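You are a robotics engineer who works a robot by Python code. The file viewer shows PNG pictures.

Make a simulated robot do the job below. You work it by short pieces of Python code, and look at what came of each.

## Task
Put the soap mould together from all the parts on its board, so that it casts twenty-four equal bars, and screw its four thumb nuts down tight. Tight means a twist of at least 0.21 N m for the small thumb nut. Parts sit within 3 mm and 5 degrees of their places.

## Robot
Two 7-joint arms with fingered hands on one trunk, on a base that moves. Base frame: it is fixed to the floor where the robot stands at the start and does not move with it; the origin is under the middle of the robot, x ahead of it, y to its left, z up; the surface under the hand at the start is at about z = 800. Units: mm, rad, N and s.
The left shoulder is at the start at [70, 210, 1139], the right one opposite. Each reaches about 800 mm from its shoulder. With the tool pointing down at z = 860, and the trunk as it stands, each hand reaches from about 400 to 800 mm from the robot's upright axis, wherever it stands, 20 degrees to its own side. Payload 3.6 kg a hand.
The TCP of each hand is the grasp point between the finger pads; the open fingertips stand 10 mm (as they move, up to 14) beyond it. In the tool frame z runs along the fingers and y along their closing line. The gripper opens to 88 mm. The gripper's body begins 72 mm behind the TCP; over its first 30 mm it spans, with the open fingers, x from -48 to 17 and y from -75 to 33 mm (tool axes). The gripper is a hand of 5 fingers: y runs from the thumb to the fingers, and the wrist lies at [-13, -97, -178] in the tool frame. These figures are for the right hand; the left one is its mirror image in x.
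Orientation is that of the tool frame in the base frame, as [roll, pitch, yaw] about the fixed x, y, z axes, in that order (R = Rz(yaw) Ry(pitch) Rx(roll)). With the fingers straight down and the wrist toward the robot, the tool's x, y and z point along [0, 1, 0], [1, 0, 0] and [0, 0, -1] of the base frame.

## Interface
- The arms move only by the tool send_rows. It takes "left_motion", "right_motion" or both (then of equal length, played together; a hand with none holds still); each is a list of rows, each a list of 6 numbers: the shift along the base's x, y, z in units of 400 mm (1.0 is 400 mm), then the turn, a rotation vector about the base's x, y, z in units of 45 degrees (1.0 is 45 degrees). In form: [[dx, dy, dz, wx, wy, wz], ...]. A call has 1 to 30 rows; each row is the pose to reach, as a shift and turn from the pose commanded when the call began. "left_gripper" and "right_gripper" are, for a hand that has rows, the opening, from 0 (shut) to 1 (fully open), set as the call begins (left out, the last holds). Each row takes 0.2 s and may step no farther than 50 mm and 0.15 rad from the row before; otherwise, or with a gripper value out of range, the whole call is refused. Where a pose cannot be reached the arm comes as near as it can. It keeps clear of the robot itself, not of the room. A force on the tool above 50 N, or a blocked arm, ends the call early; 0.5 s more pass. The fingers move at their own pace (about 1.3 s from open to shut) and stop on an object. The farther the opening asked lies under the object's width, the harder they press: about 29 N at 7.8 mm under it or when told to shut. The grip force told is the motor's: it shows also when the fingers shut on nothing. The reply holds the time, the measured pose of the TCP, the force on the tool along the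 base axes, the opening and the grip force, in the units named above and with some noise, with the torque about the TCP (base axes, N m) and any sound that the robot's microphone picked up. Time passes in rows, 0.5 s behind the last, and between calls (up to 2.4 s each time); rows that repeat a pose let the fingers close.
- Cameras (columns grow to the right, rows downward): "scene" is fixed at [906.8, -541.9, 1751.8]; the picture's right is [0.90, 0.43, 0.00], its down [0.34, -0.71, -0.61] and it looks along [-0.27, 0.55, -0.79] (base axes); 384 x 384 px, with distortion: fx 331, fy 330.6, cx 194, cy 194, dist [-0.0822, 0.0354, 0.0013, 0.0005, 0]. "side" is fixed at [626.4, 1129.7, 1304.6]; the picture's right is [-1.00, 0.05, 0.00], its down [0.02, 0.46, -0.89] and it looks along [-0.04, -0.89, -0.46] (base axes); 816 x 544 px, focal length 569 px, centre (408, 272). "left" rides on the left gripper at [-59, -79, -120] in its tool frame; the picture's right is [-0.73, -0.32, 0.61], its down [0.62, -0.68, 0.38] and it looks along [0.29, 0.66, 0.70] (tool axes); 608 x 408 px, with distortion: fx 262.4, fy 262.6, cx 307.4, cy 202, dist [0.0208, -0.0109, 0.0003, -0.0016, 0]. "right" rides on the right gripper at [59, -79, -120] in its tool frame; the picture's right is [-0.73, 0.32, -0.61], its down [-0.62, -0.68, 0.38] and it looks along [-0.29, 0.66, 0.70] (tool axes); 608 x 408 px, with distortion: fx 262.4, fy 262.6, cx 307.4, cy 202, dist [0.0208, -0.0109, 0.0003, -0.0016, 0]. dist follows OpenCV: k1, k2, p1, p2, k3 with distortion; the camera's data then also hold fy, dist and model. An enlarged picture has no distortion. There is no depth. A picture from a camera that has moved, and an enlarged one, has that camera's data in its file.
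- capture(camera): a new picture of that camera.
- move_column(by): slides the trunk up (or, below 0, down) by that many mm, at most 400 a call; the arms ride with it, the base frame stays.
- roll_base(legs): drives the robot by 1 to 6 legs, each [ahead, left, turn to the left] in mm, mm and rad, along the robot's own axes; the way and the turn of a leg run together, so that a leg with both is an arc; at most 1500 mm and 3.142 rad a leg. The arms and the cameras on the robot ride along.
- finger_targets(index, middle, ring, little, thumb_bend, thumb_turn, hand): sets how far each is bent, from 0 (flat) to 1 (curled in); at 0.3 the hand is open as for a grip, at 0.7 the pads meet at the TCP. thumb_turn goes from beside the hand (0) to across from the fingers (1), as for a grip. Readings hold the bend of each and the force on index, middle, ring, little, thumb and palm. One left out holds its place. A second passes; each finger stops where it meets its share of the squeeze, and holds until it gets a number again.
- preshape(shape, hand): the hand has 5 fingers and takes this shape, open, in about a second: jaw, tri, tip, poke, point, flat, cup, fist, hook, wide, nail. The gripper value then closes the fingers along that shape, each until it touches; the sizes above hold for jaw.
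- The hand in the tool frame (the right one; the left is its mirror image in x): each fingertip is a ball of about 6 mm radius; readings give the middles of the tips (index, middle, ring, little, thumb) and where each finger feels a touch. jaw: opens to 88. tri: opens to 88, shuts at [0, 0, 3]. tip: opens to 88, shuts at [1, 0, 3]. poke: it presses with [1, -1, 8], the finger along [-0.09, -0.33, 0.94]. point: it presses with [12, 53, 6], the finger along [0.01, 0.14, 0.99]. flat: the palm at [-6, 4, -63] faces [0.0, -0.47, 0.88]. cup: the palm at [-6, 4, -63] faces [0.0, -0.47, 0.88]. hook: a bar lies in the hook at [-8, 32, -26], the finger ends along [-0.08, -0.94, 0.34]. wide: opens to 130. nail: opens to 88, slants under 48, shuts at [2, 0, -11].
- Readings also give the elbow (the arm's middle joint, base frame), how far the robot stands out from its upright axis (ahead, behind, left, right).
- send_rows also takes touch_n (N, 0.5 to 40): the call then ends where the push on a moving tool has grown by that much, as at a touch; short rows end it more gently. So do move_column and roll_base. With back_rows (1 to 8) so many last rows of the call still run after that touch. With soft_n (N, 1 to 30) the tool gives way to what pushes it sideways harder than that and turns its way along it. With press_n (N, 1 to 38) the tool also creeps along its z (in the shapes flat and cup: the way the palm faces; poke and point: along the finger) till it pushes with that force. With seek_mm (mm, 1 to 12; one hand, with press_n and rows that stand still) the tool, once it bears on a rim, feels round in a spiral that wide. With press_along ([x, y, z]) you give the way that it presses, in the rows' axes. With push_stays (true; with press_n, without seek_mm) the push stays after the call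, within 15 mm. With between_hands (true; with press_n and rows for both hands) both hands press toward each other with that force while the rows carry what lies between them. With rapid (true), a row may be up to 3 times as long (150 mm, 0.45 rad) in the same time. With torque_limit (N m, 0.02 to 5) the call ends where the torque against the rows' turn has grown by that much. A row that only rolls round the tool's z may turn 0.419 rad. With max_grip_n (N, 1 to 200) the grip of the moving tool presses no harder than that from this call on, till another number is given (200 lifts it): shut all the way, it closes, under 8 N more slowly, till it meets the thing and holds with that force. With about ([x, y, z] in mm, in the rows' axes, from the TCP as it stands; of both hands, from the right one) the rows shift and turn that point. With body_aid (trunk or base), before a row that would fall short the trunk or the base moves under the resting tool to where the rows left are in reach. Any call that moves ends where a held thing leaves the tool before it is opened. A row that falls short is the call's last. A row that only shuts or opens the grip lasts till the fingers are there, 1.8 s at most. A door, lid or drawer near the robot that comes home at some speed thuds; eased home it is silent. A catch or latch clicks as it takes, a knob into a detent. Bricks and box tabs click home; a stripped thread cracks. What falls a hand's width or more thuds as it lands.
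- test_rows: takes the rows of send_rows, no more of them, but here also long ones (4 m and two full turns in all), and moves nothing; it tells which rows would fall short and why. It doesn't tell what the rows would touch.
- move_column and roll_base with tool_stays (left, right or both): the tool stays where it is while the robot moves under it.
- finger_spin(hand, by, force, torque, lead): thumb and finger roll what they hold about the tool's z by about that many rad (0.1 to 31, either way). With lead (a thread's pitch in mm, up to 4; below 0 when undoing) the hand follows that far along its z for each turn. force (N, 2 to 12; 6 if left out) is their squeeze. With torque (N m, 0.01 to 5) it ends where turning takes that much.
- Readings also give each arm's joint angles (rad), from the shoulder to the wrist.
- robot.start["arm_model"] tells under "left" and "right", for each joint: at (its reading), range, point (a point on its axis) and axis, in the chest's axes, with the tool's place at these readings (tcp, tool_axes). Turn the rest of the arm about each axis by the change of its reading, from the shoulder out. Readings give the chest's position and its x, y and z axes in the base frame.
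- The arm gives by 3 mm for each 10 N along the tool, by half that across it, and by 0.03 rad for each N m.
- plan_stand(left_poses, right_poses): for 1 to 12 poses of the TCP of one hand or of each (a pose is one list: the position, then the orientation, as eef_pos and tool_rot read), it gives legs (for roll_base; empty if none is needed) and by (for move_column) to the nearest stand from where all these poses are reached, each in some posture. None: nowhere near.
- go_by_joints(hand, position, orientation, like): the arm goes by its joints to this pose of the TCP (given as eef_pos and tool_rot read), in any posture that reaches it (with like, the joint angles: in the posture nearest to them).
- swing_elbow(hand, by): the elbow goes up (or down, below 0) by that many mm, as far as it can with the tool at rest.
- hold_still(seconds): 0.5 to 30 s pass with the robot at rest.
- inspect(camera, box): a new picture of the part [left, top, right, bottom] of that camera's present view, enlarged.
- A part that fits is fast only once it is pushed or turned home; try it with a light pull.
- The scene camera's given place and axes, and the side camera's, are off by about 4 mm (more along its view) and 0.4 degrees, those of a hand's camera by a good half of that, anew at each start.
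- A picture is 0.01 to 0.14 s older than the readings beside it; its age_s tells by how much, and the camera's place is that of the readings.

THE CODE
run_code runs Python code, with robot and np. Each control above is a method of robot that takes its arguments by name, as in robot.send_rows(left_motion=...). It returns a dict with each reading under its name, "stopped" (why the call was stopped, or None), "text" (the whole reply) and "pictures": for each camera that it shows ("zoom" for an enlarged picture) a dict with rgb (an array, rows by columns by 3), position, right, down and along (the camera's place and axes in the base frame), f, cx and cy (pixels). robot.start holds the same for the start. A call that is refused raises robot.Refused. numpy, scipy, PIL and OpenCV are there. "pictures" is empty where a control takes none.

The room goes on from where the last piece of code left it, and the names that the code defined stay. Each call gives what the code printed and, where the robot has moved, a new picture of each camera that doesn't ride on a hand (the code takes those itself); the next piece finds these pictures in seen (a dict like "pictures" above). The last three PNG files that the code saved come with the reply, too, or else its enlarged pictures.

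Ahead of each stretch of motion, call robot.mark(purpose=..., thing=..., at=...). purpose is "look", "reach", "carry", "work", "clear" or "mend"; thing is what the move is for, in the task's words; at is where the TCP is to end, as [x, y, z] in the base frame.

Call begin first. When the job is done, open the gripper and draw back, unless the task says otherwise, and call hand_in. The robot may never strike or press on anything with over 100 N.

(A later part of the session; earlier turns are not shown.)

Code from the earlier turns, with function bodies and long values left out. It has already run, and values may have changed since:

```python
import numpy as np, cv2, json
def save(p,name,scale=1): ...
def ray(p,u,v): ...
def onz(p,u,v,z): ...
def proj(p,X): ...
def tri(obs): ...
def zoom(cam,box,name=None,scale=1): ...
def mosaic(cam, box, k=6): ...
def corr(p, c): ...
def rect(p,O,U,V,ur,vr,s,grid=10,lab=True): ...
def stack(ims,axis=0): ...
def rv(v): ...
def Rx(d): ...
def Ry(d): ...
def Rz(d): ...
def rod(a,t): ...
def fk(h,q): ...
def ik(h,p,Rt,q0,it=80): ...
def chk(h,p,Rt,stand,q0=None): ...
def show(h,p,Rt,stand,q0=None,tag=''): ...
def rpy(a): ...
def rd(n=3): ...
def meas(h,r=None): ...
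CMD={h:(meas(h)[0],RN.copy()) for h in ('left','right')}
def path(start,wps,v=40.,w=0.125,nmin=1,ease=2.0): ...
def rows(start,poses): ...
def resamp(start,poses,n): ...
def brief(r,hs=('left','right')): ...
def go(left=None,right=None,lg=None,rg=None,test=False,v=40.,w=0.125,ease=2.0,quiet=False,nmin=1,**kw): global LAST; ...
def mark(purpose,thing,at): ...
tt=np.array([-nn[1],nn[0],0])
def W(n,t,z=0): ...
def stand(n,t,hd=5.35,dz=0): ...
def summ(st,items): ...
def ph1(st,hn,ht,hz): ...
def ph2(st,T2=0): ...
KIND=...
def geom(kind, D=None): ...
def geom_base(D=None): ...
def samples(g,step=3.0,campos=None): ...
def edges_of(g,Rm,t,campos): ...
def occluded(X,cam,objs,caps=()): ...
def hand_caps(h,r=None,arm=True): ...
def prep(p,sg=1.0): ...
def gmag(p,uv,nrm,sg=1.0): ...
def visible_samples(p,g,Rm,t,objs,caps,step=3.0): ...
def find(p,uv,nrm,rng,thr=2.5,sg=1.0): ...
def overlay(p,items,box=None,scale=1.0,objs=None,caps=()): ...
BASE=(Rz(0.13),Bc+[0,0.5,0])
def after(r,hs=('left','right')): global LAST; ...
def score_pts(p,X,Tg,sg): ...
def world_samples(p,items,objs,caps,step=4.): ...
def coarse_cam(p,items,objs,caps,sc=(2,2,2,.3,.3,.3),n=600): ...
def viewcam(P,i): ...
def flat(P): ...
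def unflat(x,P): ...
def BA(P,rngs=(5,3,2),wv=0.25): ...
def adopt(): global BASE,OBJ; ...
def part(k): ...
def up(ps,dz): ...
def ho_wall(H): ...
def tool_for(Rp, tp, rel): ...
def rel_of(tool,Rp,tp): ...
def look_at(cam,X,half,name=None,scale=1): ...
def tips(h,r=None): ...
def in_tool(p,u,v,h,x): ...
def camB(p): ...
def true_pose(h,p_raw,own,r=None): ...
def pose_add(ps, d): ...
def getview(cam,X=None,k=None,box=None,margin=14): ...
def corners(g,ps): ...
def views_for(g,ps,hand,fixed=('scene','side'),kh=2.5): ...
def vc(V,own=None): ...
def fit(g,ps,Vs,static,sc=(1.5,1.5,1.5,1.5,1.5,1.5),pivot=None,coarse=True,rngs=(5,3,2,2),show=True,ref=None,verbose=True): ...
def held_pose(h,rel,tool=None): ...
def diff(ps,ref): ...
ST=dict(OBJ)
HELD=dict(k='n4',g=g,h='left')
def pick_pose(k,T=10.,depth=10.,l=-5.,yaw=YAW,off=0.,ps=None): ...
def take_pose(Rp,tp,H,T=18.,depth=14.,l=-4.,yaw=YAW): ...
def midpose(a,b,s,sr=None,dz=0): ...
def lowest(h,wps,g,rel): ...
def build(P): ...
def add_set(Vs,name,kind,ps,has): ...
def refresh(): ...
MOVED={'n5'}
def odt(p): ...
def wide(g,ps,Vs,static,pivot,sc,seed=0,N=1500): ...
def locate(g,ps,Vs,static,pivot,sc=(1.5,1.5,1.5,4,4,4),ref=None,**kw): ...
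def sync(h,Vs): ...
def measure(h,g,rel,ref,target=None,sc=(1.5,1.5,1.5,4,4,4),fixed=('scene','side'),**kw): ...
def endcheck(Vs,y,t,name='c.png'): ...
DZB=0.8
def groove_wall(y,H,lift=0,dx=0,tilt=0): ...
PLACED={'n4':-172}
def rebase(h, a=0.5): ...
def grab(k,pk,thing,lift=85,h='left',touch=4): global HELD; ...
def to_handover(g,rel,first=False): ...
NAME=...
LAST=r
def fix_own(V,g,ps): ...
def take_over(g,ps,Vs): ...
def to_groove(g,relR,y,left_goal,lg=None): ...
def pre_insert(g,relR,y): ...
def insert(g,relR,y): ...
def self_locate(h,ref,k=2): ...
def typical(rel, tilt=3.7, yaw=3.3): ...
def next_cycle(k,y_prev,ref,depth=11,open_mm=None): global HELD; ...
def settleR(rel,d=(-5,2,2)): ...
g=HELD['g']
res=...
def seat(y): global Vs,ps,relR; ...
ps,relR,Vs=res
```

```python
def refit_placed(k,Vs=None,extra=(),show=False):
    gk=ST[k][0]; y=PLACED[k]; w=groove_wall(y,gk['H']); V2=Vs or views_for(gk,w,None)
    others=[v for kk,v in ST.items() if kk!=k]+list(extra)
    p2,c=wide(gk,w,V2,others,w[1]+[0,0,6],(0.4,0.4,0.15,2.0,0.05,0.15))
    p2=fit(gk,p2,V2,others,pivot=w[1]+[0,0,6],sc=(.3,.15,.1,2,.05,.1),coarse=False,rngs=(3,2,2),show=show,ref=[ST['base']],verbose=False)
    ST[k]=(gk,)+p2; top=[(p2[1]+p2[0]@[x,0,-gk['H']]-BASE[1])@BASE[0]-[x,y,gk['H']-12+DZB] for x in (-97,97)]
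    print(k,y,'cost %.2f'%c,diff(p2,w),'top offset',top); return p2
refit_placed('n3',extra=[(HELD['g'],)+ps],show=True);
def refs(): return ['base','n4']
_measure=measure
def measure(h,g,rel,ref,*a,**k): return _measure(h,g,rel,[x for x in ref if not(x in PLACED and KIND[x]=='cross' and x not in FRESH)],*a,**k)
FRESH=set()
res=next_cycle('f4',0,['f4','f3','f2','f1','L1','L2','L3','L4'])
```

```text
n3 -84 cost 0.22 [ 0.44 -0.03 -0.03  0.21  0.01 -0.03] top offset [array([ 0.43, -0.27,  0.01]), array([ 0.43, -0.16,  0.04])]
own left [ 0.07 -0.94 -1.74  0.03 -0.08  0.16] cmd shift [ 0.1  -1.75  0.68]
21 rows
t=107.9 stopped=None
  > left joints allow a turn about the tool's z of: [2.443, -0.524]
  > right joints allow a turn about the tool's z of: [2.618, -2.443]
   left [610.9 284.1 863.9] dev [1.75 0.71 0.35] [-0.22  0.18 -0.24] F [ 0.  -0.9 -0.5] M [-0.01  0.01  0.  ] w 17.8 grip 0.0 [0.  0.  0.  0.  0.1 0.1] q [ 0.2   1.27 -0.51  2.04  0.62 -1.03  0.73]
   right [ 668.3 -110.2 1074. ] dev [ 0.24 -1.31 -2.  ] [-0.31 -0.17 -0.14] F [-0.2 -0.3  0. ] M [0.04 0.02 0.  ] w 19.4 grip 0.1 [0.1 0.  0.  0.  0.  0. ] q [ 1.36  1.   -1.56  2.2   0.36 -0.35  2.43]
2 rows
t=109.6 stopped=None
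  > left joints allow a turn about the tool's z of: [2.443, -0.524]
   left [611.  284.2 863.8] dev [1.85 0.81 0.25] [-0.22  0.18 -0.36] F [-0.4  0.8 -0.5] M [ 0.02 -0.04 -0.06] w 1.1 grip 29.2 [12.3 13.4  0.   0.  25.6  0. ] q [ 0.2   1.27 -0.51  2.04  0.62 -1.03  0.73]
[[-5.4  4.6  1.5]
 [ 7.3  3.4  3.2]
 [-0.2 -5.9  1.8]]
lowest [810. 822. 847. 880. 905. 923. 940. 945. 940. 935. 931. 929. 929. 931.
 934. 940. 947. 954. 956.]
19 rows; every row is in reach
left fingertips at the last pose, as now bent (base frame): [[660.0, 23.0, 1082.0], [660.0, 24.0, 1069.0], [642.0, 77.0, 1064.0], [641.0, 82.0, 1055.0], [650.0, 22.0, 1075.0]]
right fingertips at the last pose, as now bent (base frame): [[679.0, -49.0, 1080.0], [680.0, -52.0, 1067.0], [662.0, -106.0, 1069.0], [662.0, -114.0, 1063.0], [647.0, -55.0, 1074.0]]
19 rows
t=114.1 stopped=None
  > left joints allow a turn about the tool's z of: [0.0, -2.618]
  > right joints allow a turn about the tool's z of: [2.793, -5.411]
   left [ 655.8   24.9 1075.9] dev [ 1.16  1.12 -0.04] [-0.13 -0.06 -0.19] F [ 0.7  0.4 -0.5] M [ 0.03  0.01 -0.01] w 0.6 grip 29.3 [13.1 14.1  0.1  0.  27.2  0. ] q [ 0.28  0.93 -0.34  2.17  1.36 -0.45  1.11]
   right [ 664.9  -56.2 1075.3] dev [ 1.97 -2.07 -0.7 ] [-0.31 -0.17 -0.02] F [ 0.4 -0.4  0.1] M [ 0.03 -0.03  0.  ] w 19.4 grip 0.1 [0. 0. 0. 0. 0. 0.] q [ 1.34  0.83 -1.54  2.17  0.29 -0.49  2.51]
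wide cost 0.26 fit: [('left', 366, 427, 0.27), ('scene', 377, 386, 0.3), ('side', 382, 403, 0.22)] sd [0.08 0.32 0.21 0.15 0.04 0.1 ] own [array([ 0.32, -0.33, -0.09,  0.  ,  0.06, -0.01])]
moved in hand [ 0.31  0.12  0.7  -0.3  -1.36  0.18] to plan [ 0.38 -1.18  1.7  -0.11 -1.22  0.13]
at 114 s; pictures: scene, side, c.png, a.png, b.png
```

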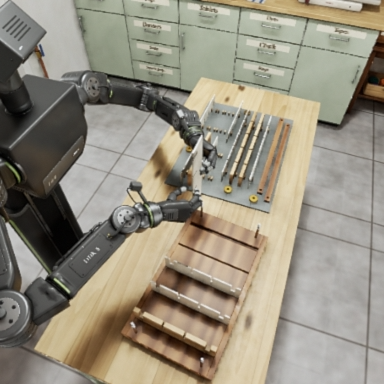

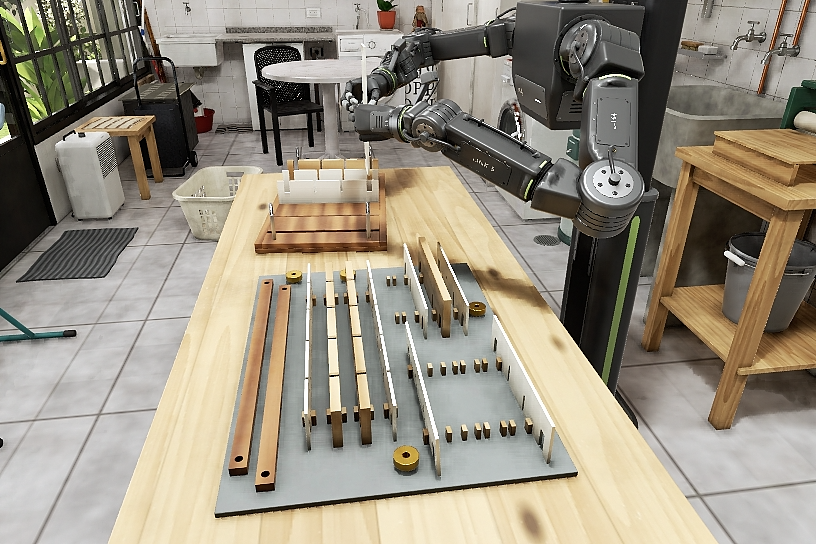

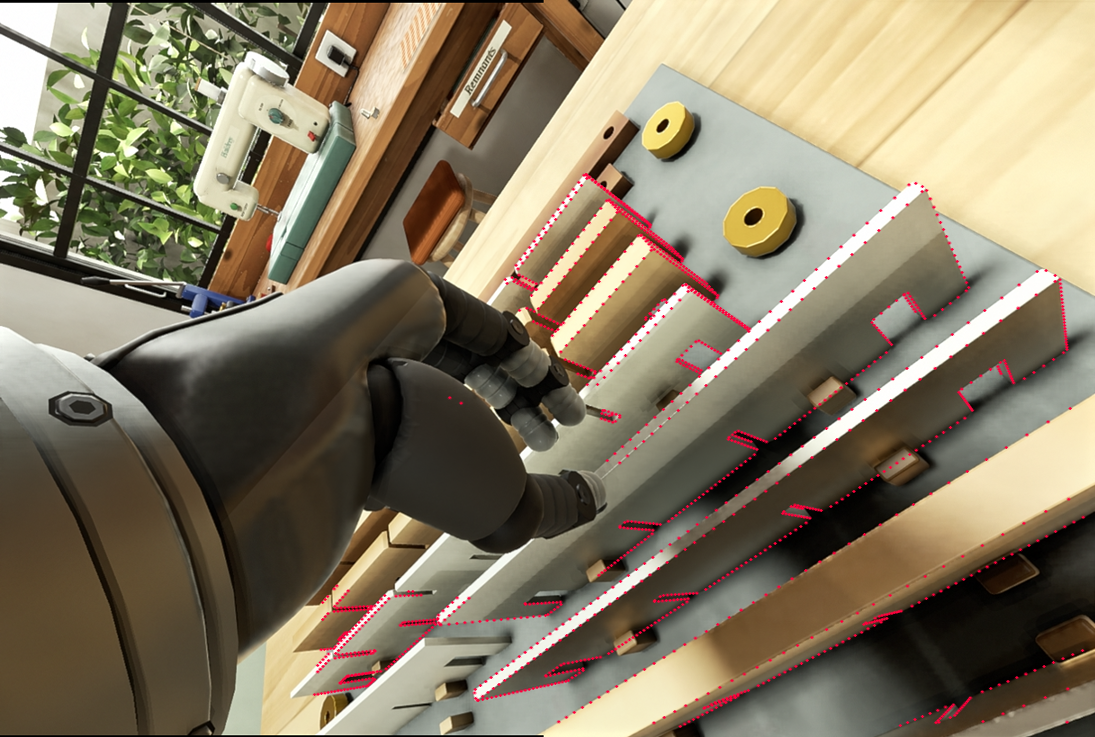

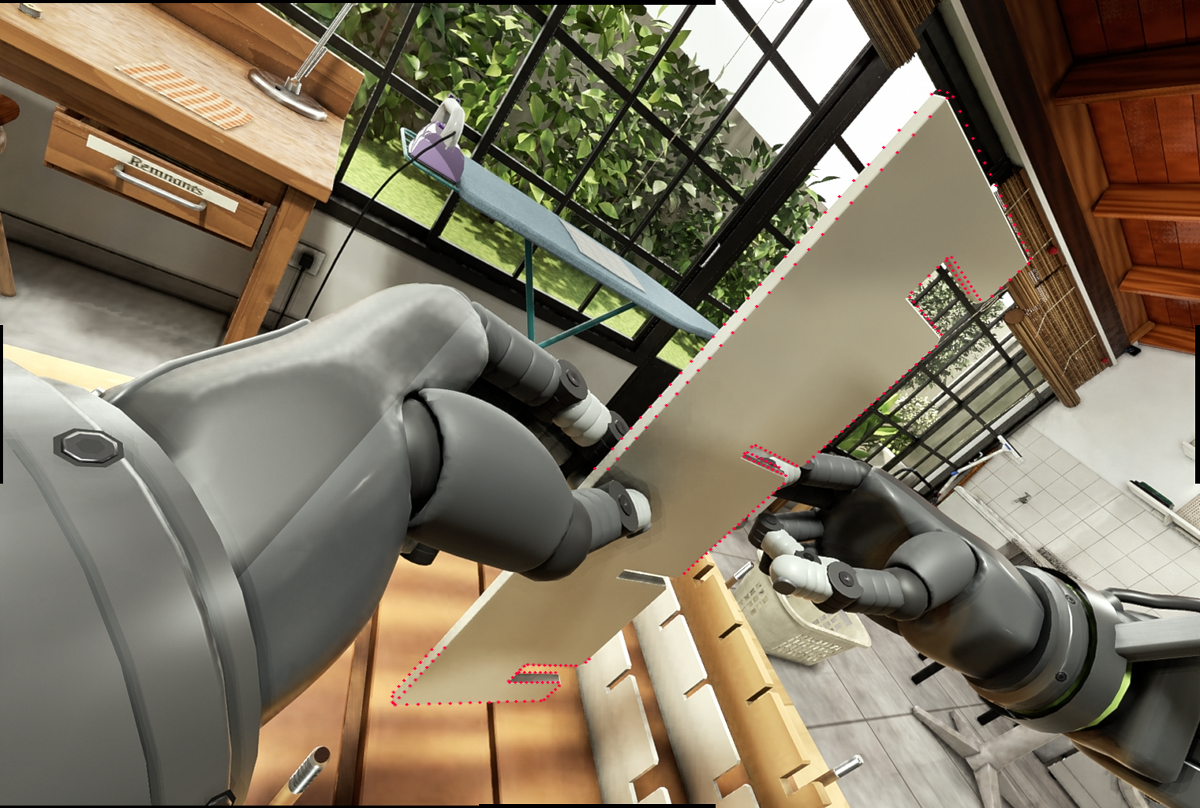

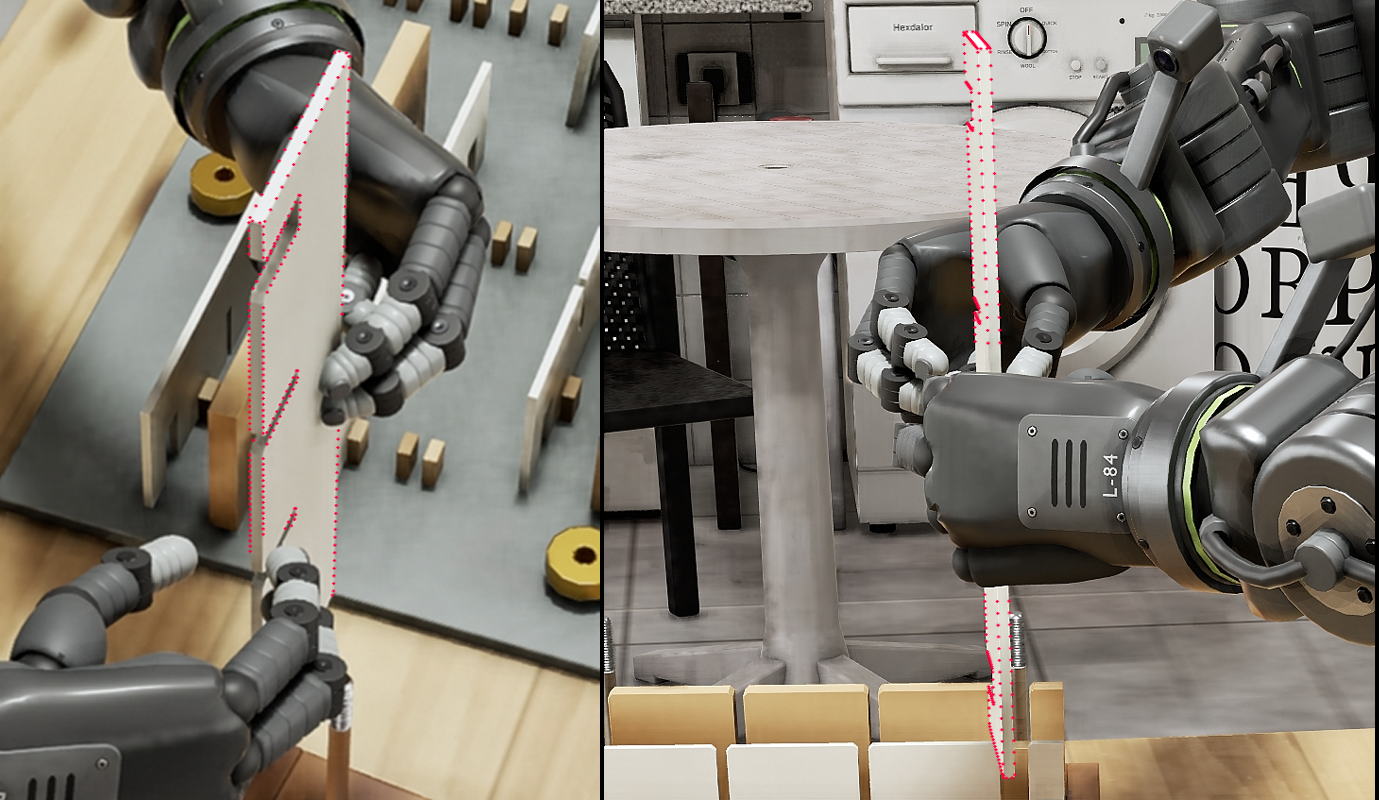

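```python
g=HELD['g']; H=g['H']
refit_placed('n2'); FRESH|={'n3','n2'}
relR=take_over(g,*res)
if relR:
    pk=pick_pose('f2',yaw=0,depth=9,l=-1)
    res=to_groove(g,settleR(relR,(-5,1.5,2)),84,[up(pk,110),up(pk,35)],lg=20.5/88)
    if res:
        ps,relR,Vs=res; print(seat(84))
```

```text
n2 0 cost 0.27 [ 0.38  0.06 -0.1   0.02  0.   -0.02] top offset [array([ 0.37, -0.12,  0.09]), array([ 0.37, -0.04,  0.1 ])]
own right [-0.22  0.02 -0.46 -0.1   0.02 -0.02]
2 rows
t=117.3 stopped=None
  > right joints allow a turn about the tool's z of: [2.793, -6.283]
   right [ 660.5  -14.8 1072.7] dev [-0.29  2.67 -1.76] [-0.13  0.28 -0.38] F [0.  2.3 0. ] M [ 0.02 -0.03  0.  ] w 0.0 grip 29.3 [13.8 13.5  0.1  0.1 26.3  0. ] q [ 1.28  0.69 -1.49  2.12  0.25 -0.57  2.53]
[[ 6.9  4.   2.6]
 [-7.   3.5  2.7]
 [-0.8 -5.9  1.8]] [-1.8, -1.7, 1.1] [0.01, -0.02, 0.02]
None [13.2, 13.6, 0.1, 0.0, 26.8, 0.0] [-0.1, 0.0, -0.4]
lowest [954. 952. 947. 941. 936. 932. 930. 929. 929. 930. 932. 935. 937. 935.
 930. 926. 922. 913. 893. 868. 850. 843.]
22 rows; every row is in reach
left fingertips at the last pose, as now bent (base frame): [[560.0, 273.0, 895.0], [559.0, 286.0, 899.0], [539.0, 290.0, 950.0], [536.0, 298.0, 957.0], [530.0, 277.0, 897.0]]
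right fingertips at the last pose, as now bent (base frame): [[749.0, -77.0, 895.0], [762.0, -77.0, 899.0], [761.0, -91.0, 958.0], [770.0, -92.0, 964.0], [756.0, -87.0, 897.0]]
22 rows
t=124.5 stopped=None
  > left joints allow a turn about the tool's z of: [3.84, -0.349]
  > right joints allow a turn about the tool's z of: [3.316, -1.396]
   left [544.8 278.9 899.3] dev [-0.6   1.82 -1.25] [ 0.26 -0.01 -0.12] F [-0.6 -0.3  0.4] M [0.   0.02 0.03] w 18.8 grip 0.0 [0.1 0.  0.1 0.  0.  0. ] q [-0.59  1.31  0.28  2.31  0.62 -1.09  0.76]
   right [756.  -81.6 899.7] dev [ 0.7   1.16 -0.53] [-0.06  0.26 -0.13] F [0.1 0.2 0.3] M [ 0.    0.01 -0.05] w 0.0 grip 28.5 [13.3 13.7  0.   0.1 26.9  0.1] q [ 1.82  0.29 -2.4   1.44 -0.14  0.25  1.55]
wide cost 0.26 fit: [('right', 427, 436, 0.31), ('scene', 297, 315, 0.29), ('side', 610, 621, 0.3)] sd [0.07 0.1  0.07 0.13 0.05 0.06] own [array([ 0.33,  0.87, -0.21, -0.03,  0.08,  0.  ])]
moved in hand [-4.04  2.18  0.31 -2.48 -1.68  0.1 ] to target [ -4.15   1.64 -33.57  -2.49  -3.19   0.25]
wide cost 0.23 fit: [('right', 424, 432, 0.36), ('scene', 331, 343, 0.21), ('side', 618, 621, 0.28)] sd [0.07 0.09 0.07 0.13 0.05 0.06] own [array([ 0.97, -0.39, -0.78, -0.04,  0.04,  0.03])]
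moved in hand [ 1.15  0.19  1.2  -0.18 -0.01 -0.04] to target [ 0.07  0.23 -0.14 -0.2   0.01  0.13]
10 rows
t=128.0 stopped=None
  > right joints allow a turn about the tool's z of: [3.142, -4.887]
   right [756.9 -81.1 866.6] dev [-0.54  1.82  0.76] [ 0.15  0.27 -0.06] F [-0.2  0.2  3.1] M [-0.03  0.01  0.06] w 0.0 grip 29.4 [13.7 14.3  0.1  0.1 27.8  0. ] q [ 1.67  0.34 -2.31  1.41 -0.18  0.18  1.43]
wide cost 0.28 fit: [('right', 362, 369, 0.25), ('scene', 277, 289, 0.3), ('side', 489, 491, 0.42)] sd [0.07 0.09 0.08 0.29 0.06 0.06] own [array([ 0.34,  0.56,  0.63, -0.13, -0.  , -0.05])]
moved in hand [-0.59  1.58 -1.6   0.56  0.21 -0.04] to target [ 0.36 -0.25 -0.16  0.62 -0.    0.1 ]
True
at 128 s; pictures: scene, side, a.png, b.png
```

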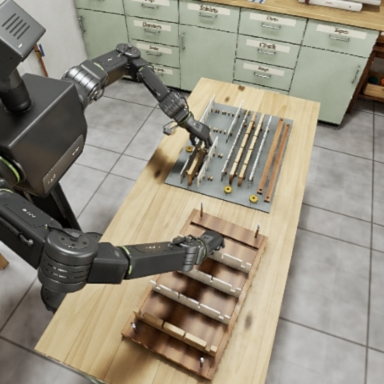

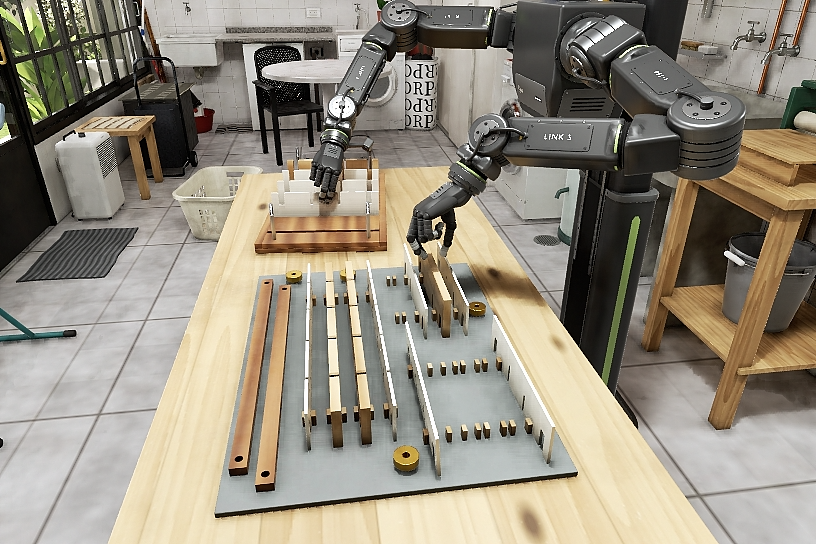

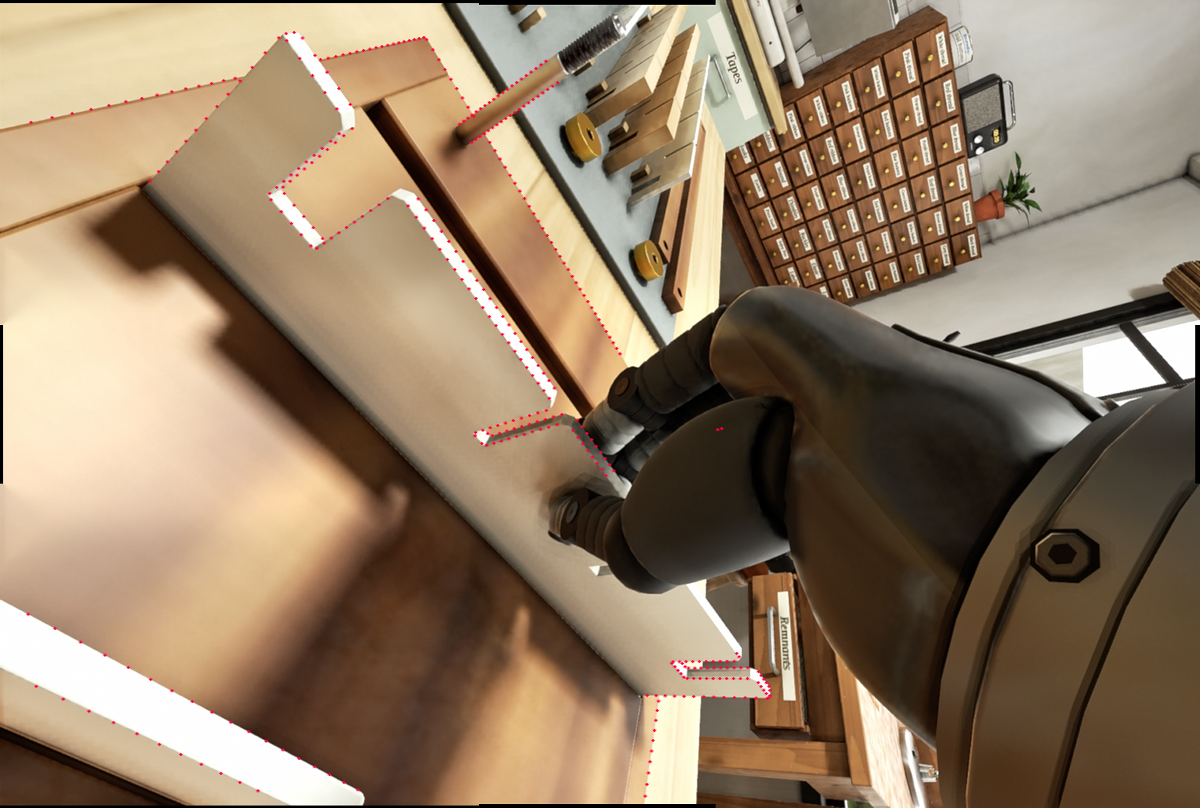

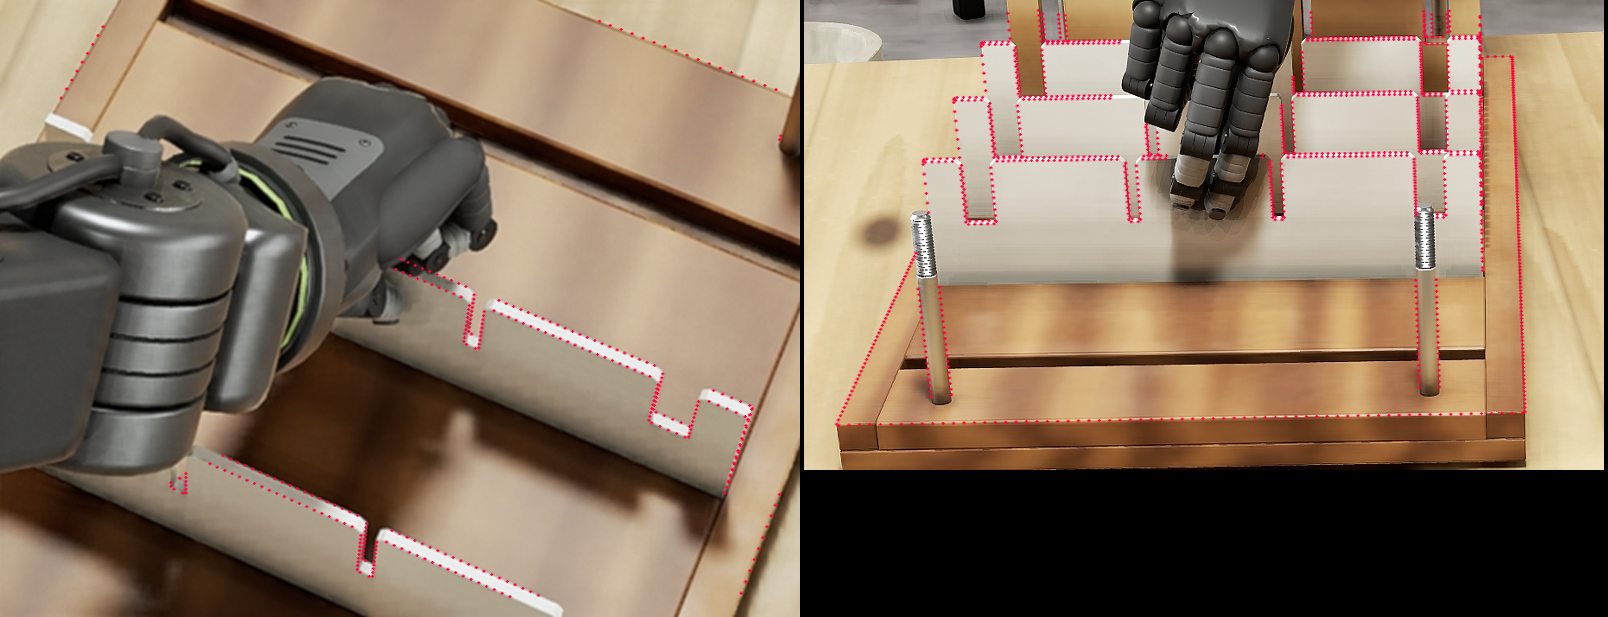

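```python
res=next_cycle('f2',84,['f3','f2','f1','L1','L2','L3','L4'],depth=8.7,open_mm=22)
```

```text
own left [-0.32 -0.31 -0.64  0.1   0.   -0.08] cmd shift [ 0.34 -1.14  1.09]
21 rows
t=134.4 stopped=None
  > left joints allow a turn about the tool's z of: [3.84, -0.349]
  > right joints allow a turn about the tool's z of: [2.618, -2.443]
   left [546.5 277.8 865.6] dev [ 1.1   0.72 -0.25] [-0.12 -0.22 -0.03] F [0.  0.5 0.2] M [-0.01  0.    0.01] w 20.3 grip 0.1 [0.  0.1 0.1 0.1 0.1 0. ] q [-0.5   1.34  0.07  2.24  0.52 -0.99  0.85]
   right [ 667.6 -109.6 1072.8] dev [-0.46 -0.71 -3.2 ] [-0.43 -0.12 -0.09] F [-0.3 -0.9 -0.3] M [ 0.   -0.03  0.02] w 20.0 grip 0.1 [0.  0.1 0.  0.1 0.  0.1] q [ 1.32  1.   -1.53  2.2   0.39 -0.35  2.39]
2 rows
t=136.3 stopped=None
  > left joints allow a turn about the tool's z of: [3.84, -0.349]
   left [545.3 278.2 863.9] dev [-0.1   1.12 -1.95] [-0.12 -0.22 -0.03] F [ 0.   0.1 -0.1] M [ 0.01 -0.01 -0.02] w 4.0 grip 29.4 [14.6 13.1  0.   0.  27.3  0. ] q [-0.5   1.34  0.07  2.24  0.52 -0.99  0.85]
[[-7.4  7.2  2.2]
 [ 7.3  8.7  3.1]
 [ 0.5 -9.7  1.9]]
lowest [810. 821. 847. 880. 905. 923. 939. 944. 939. 934. 930. 928. 928. 930.
 934. 939. 947. 953. 956.]
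19 rows; every row is in reach
left fingertips at the last pose, as now bent (base frame): [[662.0, 25.0, 1082.0], [663.0, 28.0, 1067.0], [640.0, 82.0, 1063.0], [639.0, 89.0, 1055.0], [645.0, 24.0, 1074.0]]
right fingertips at the last pose, as now bent (base frame): [[677.0, -47.0, 1080.0], [677.0, -52.0, 1065.0], [660.0, -107.0, 1068.0], [661.0, -115.0, 1060.0], [645.0, -55.0, 1073.0]]
19 rows
t=141.5 stopped=None
  > left joints allow a turn about the tool's z of: [1.92, -2.443]
  > right joints allow a turn about the tool's z of: [2.793, -6.283]
   left [ 655.7   27.3 1074.1] dev [ 1.28  1.23 -1.84] [-0.27  0.16 -0.  ] F [-1.1  0.6 -1.6] M [0.   0.   0.01] w 4.1 grip 28.6 [14.3 13.2  0.   0.1 27.6  0.1] q [ 0.19  0.74 -0.16  2.17  1.35 -0.65  1.02]
   right [ 662.   -56.  1072.6] dev [-0.93 -1.87 -3.4 ] [-0.36 -0.19  0.04] F [0.3 0.7 0.3] M [ 0.01 -0.02  0.  ] w 25.9 grip 0.0 [0. 0. 0. 0. 0. 0.] q [ 1.28  0.83 -1.48  2.17  0.32 -0.51  2.44]
wide cost 0.36 fit: [('left', 388, 397, 0.21), ('scene', 399, 403, 0.35), ('side', 414, 423, 0.3)] sd [0.08 0.26 0.13 0.13 0.04 0.1 ] own [array([ 0.59,  0.42, -0.33, -0.07,  0.03, -0.04])]
moved in hand [ 0.12  1.97  3.28 -2.15 -2.83 -3.31] to plan [ 2.01  0.59  4.38 -2.15 -2.58 -3.13]
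at 141 s; pictures: scene, side, c.png, a.png, b.png
```

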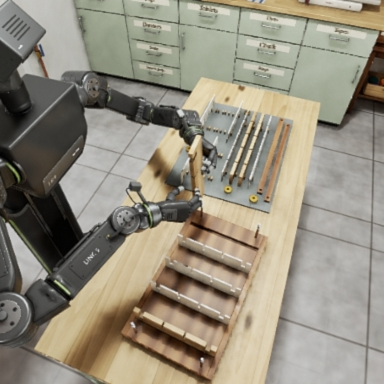

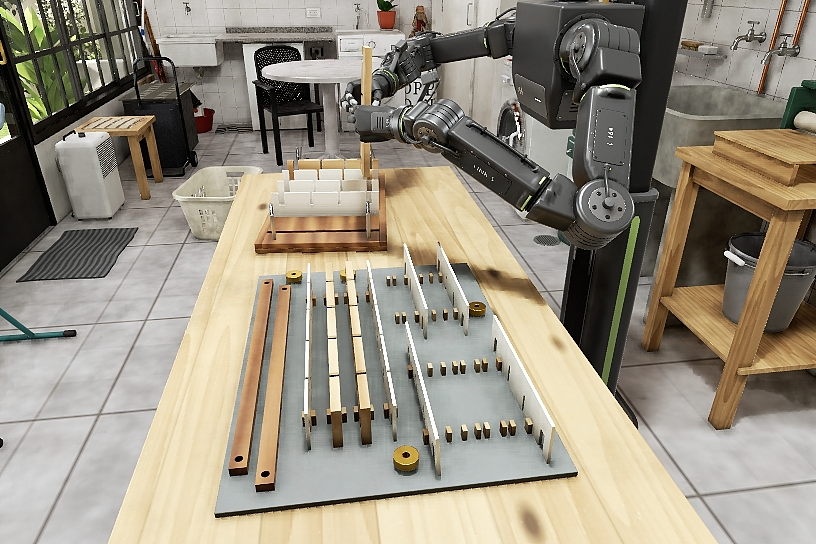

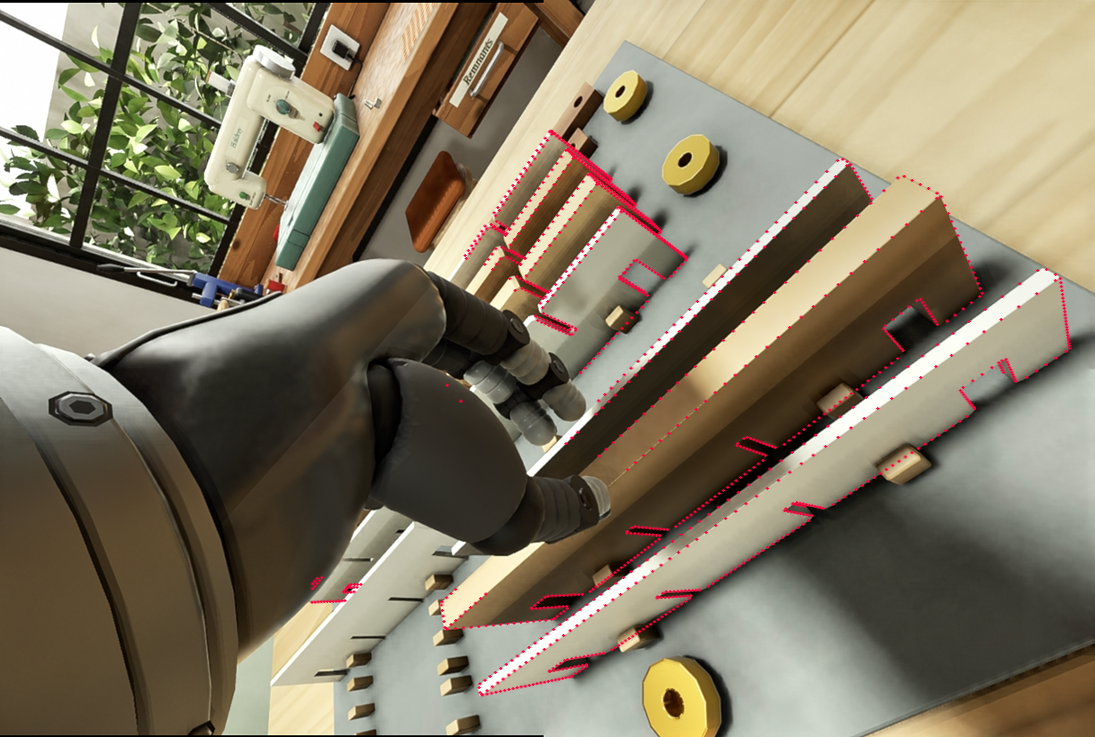

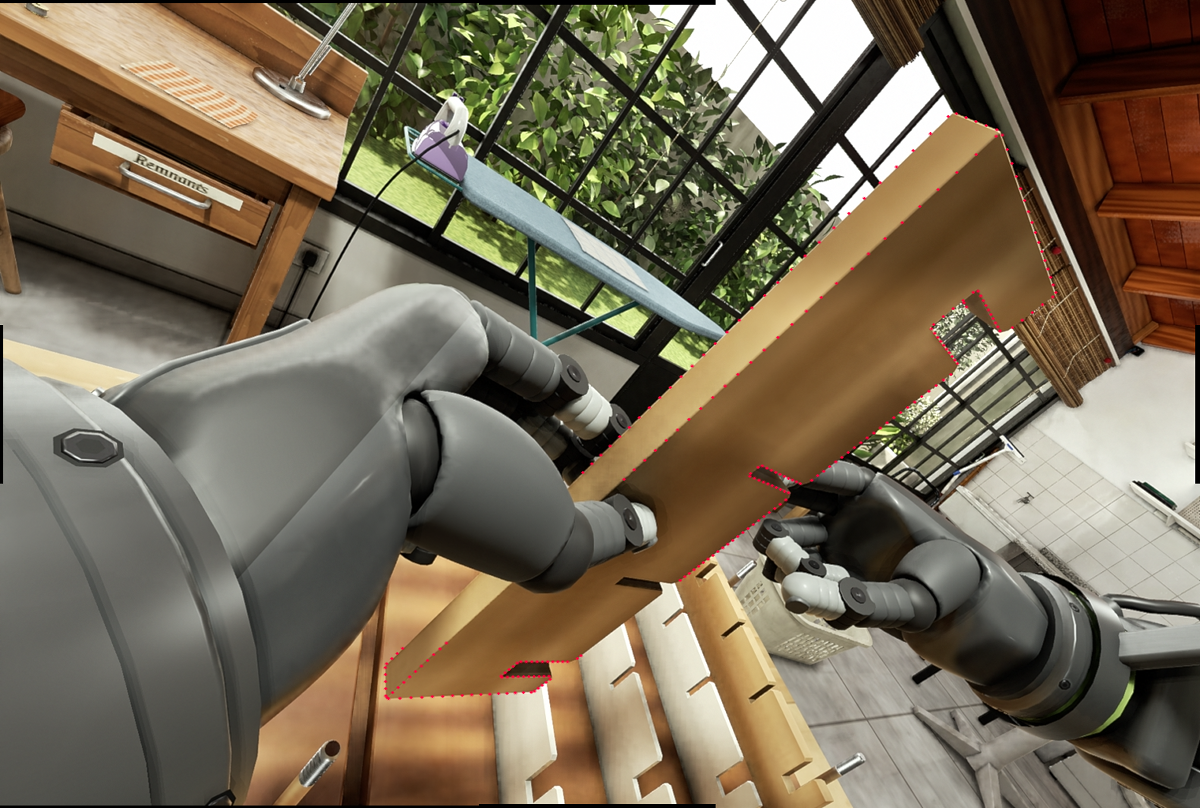

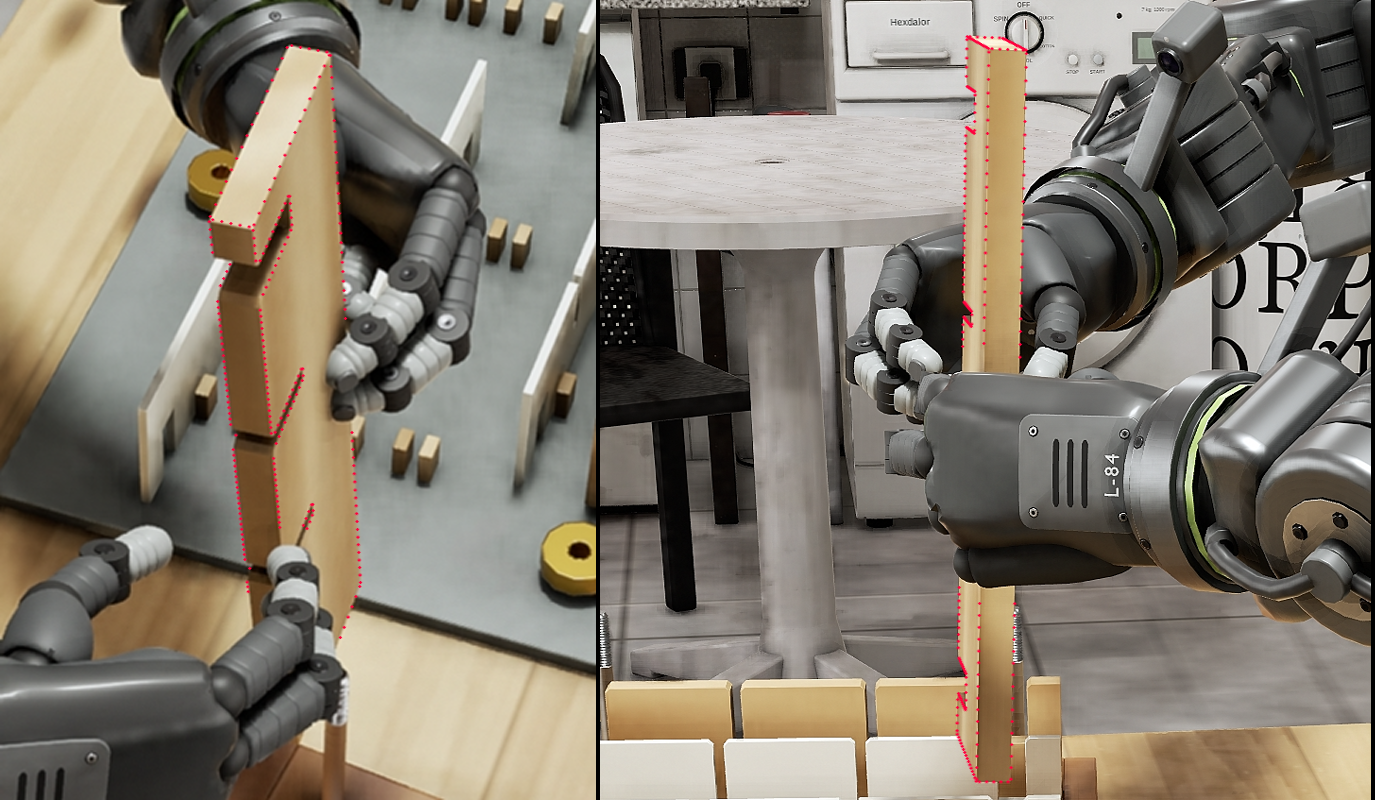

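```python
g=HELD['g']; H=g['H']
refit_placed('f4'); FRESH|={'f4'}; print(LAST['left_elbow'])
relR=take_over(g,*res)
if relR:
    pk=pick_pose('L4',yaw=0,depth=10,l=19.5,T=0)
    res=to_groove(g,settleR(relR,(-3,1.5,1)),172,[up(pk,120),up(pk,35)],lg=15/88); print(LAST['left_elbow'],LAST['chest position'])
    if res:
        ps,relR,Vs=res; print(seat(172))
```

```text
f4 84 cost 0.25 [ 0.37  0.06 -0.16 -0.   -0.01  0.05] top offset [array([0.37, 0.03, 0.17]), array([ 0.37, -0.13,  0.15])]
[284.0, 289.6, 966.7]
own right [ 0.25  1.02 -0.1  -0.06 -0.04 -0.04]
2 rows
t=144.6 stopped=None
  > right joints allow a turn about the tool's z of: [2.793, -6.283]
   right [ 660.8  -13.2 1073.5] dev [0.08 1.53 1.91] [ 0.08 -0.08 -0.19] F [-0.1  1.  -0.2] M [ 0.01 -0.04  0.  ] w 3.6 grip 29.3 [13.8 14.3  0.   0.  28.3  0.1] q [ 1.18  0.69 -1.41  2.09  0.2  -0.5   2.45]
[[ 6.6  7.9  2.8]
 [-6.9  7.5  2.7]
 [-0.2 -9.7  1.5]] [0.9, -1.6, -1.6] [0.01, 0.01, -0.01]
None [13.4, 14.9, 0.1, 0.0, 28.3, 0.0] [0.3, -0.7, -0.3]
lowest [951. 950. 945. 939. 934. 931. 929. 927. 928. 929. 931. 934. 936. 934.
 930. 925. 922. 912. 893. 868. 849. 843.]
22 rows; every row is in reach
left fingertips at the last pose, as now bent (base frame): [[755.0, 448.0, 884.0], [754.0, 462.0, 885.0], [728.0, 474.0, 936.0], [726.0, 483.0, 941.0], [717.0, 452.0, 885.0]]
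right fingertips at the last pose, as now bent (base frame): [[749.0, 14.0, 898.0], [763.0, 14.0, 901.0], [762.0, -2.0, 959.0], [770.0, -2.0, 967.0], [756.0, -4.0, 900.0]]
22 rows
t=151.2 stopped=None
  > left joints allow a turn about the tool's z of: [0.349, -1.222]
  > right joints allow a turn about the tool's z of: [0.349, -0.873]
   left [735.3 455.1 887.6] dev [-1.87  2.65  0.05] [-0.05 -0.04 -0.45] F [ 0.1 -0.7 -0.5] M [-0.02 -0.01  0.01] w 14.8 grip 0.0 [0.1 0.1 0.  0.  0.  0. ] q [ 0.81  0.9  -0.45  0.9   1.14 -1.01 -0.34]
   right [755.3   6.1 900.3] dev [0.25 0.86 0.07] [0.09 0.19 0.12] F [0.1 0.9 0.3] M [-0.01 -0.02  0.01] w 3.3 grip 28.9 [14.2 13.5  0.   0.  27.7  0. ] q [ 1.78  0.05 -2.34  1.25 -0.43  0.27  1.98]
wide cost 0.29 fit: [('right', 402, 436, 0.3), ('scene', 344, 368, 0.53), ('side', 285, 293, 0.22)] sd [0.09 0.16 0.13 0.16 0.08 0.09] own [array([ 0.73,  0.49,  0.42, -0.01,  0.  , -0.06])]
moved in hand [ 0.19 -0.34  0.52  1.39  0.59  1.61] to target [ -0.24  -1.43 -33.79   1.43  -0.86   1.48]
[372.0, 325.3, 1066.0] [184.5, -133.1, 1184.3]
wide cost 0.22 fit: [('right', 391, 437, 0.37), ('scene', 357, 364, 0.41), ('side', 263, 268, 0.17)] sd [0.09 0.11 0.13 0.15 0.08 0.07] own [array([-0.09,  0.87, -0.07, -0.11,  0.04,  0.01])]
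moved in hand [ 0.14 -1.21  0.8  -0.06  0.32  0.05] to target [ 0.88  0.11 -0.98  0.07  0.22  0.12]
10 rows
t=155.2 stopped=None
  > right joints allow a turn about the tool's z of: [0.349, -0.698]
   right [753.9   5.8 866.7] dev [-2.56  0.86  1.15] [ 0.02  0.16 -0.1 ] F [-0.9 -0.1  1.6] M [ 0.01  0.02 -0.01] w 3.5 grip 29.7 [14.4 14.   0.1  0.1 28.6  0.1] q [ 1.68  0.04 -2.31  1.18 -0.56  0.29  2.  ]
wide cost 0.26 fit: [('right', 329, 353, 0.31), ('scene', 285, 293, 0.41), ('side', 217, 220, 0.3)] sd [0.08 0.11 0.13 0.28 0.09 0.08] own [array([-0.53, -0.55, -0.1 , -0.03, -0.02,  0.03])]
moved in hand [ 3.2   0.54 -1.37 -0.02  0.18 -0.18] to target [ 0.33 -0.36 -0.21 -0.02 -0.02 -0.05]
True
at 155 s; pictures: scene, side, a.png, b.png
```

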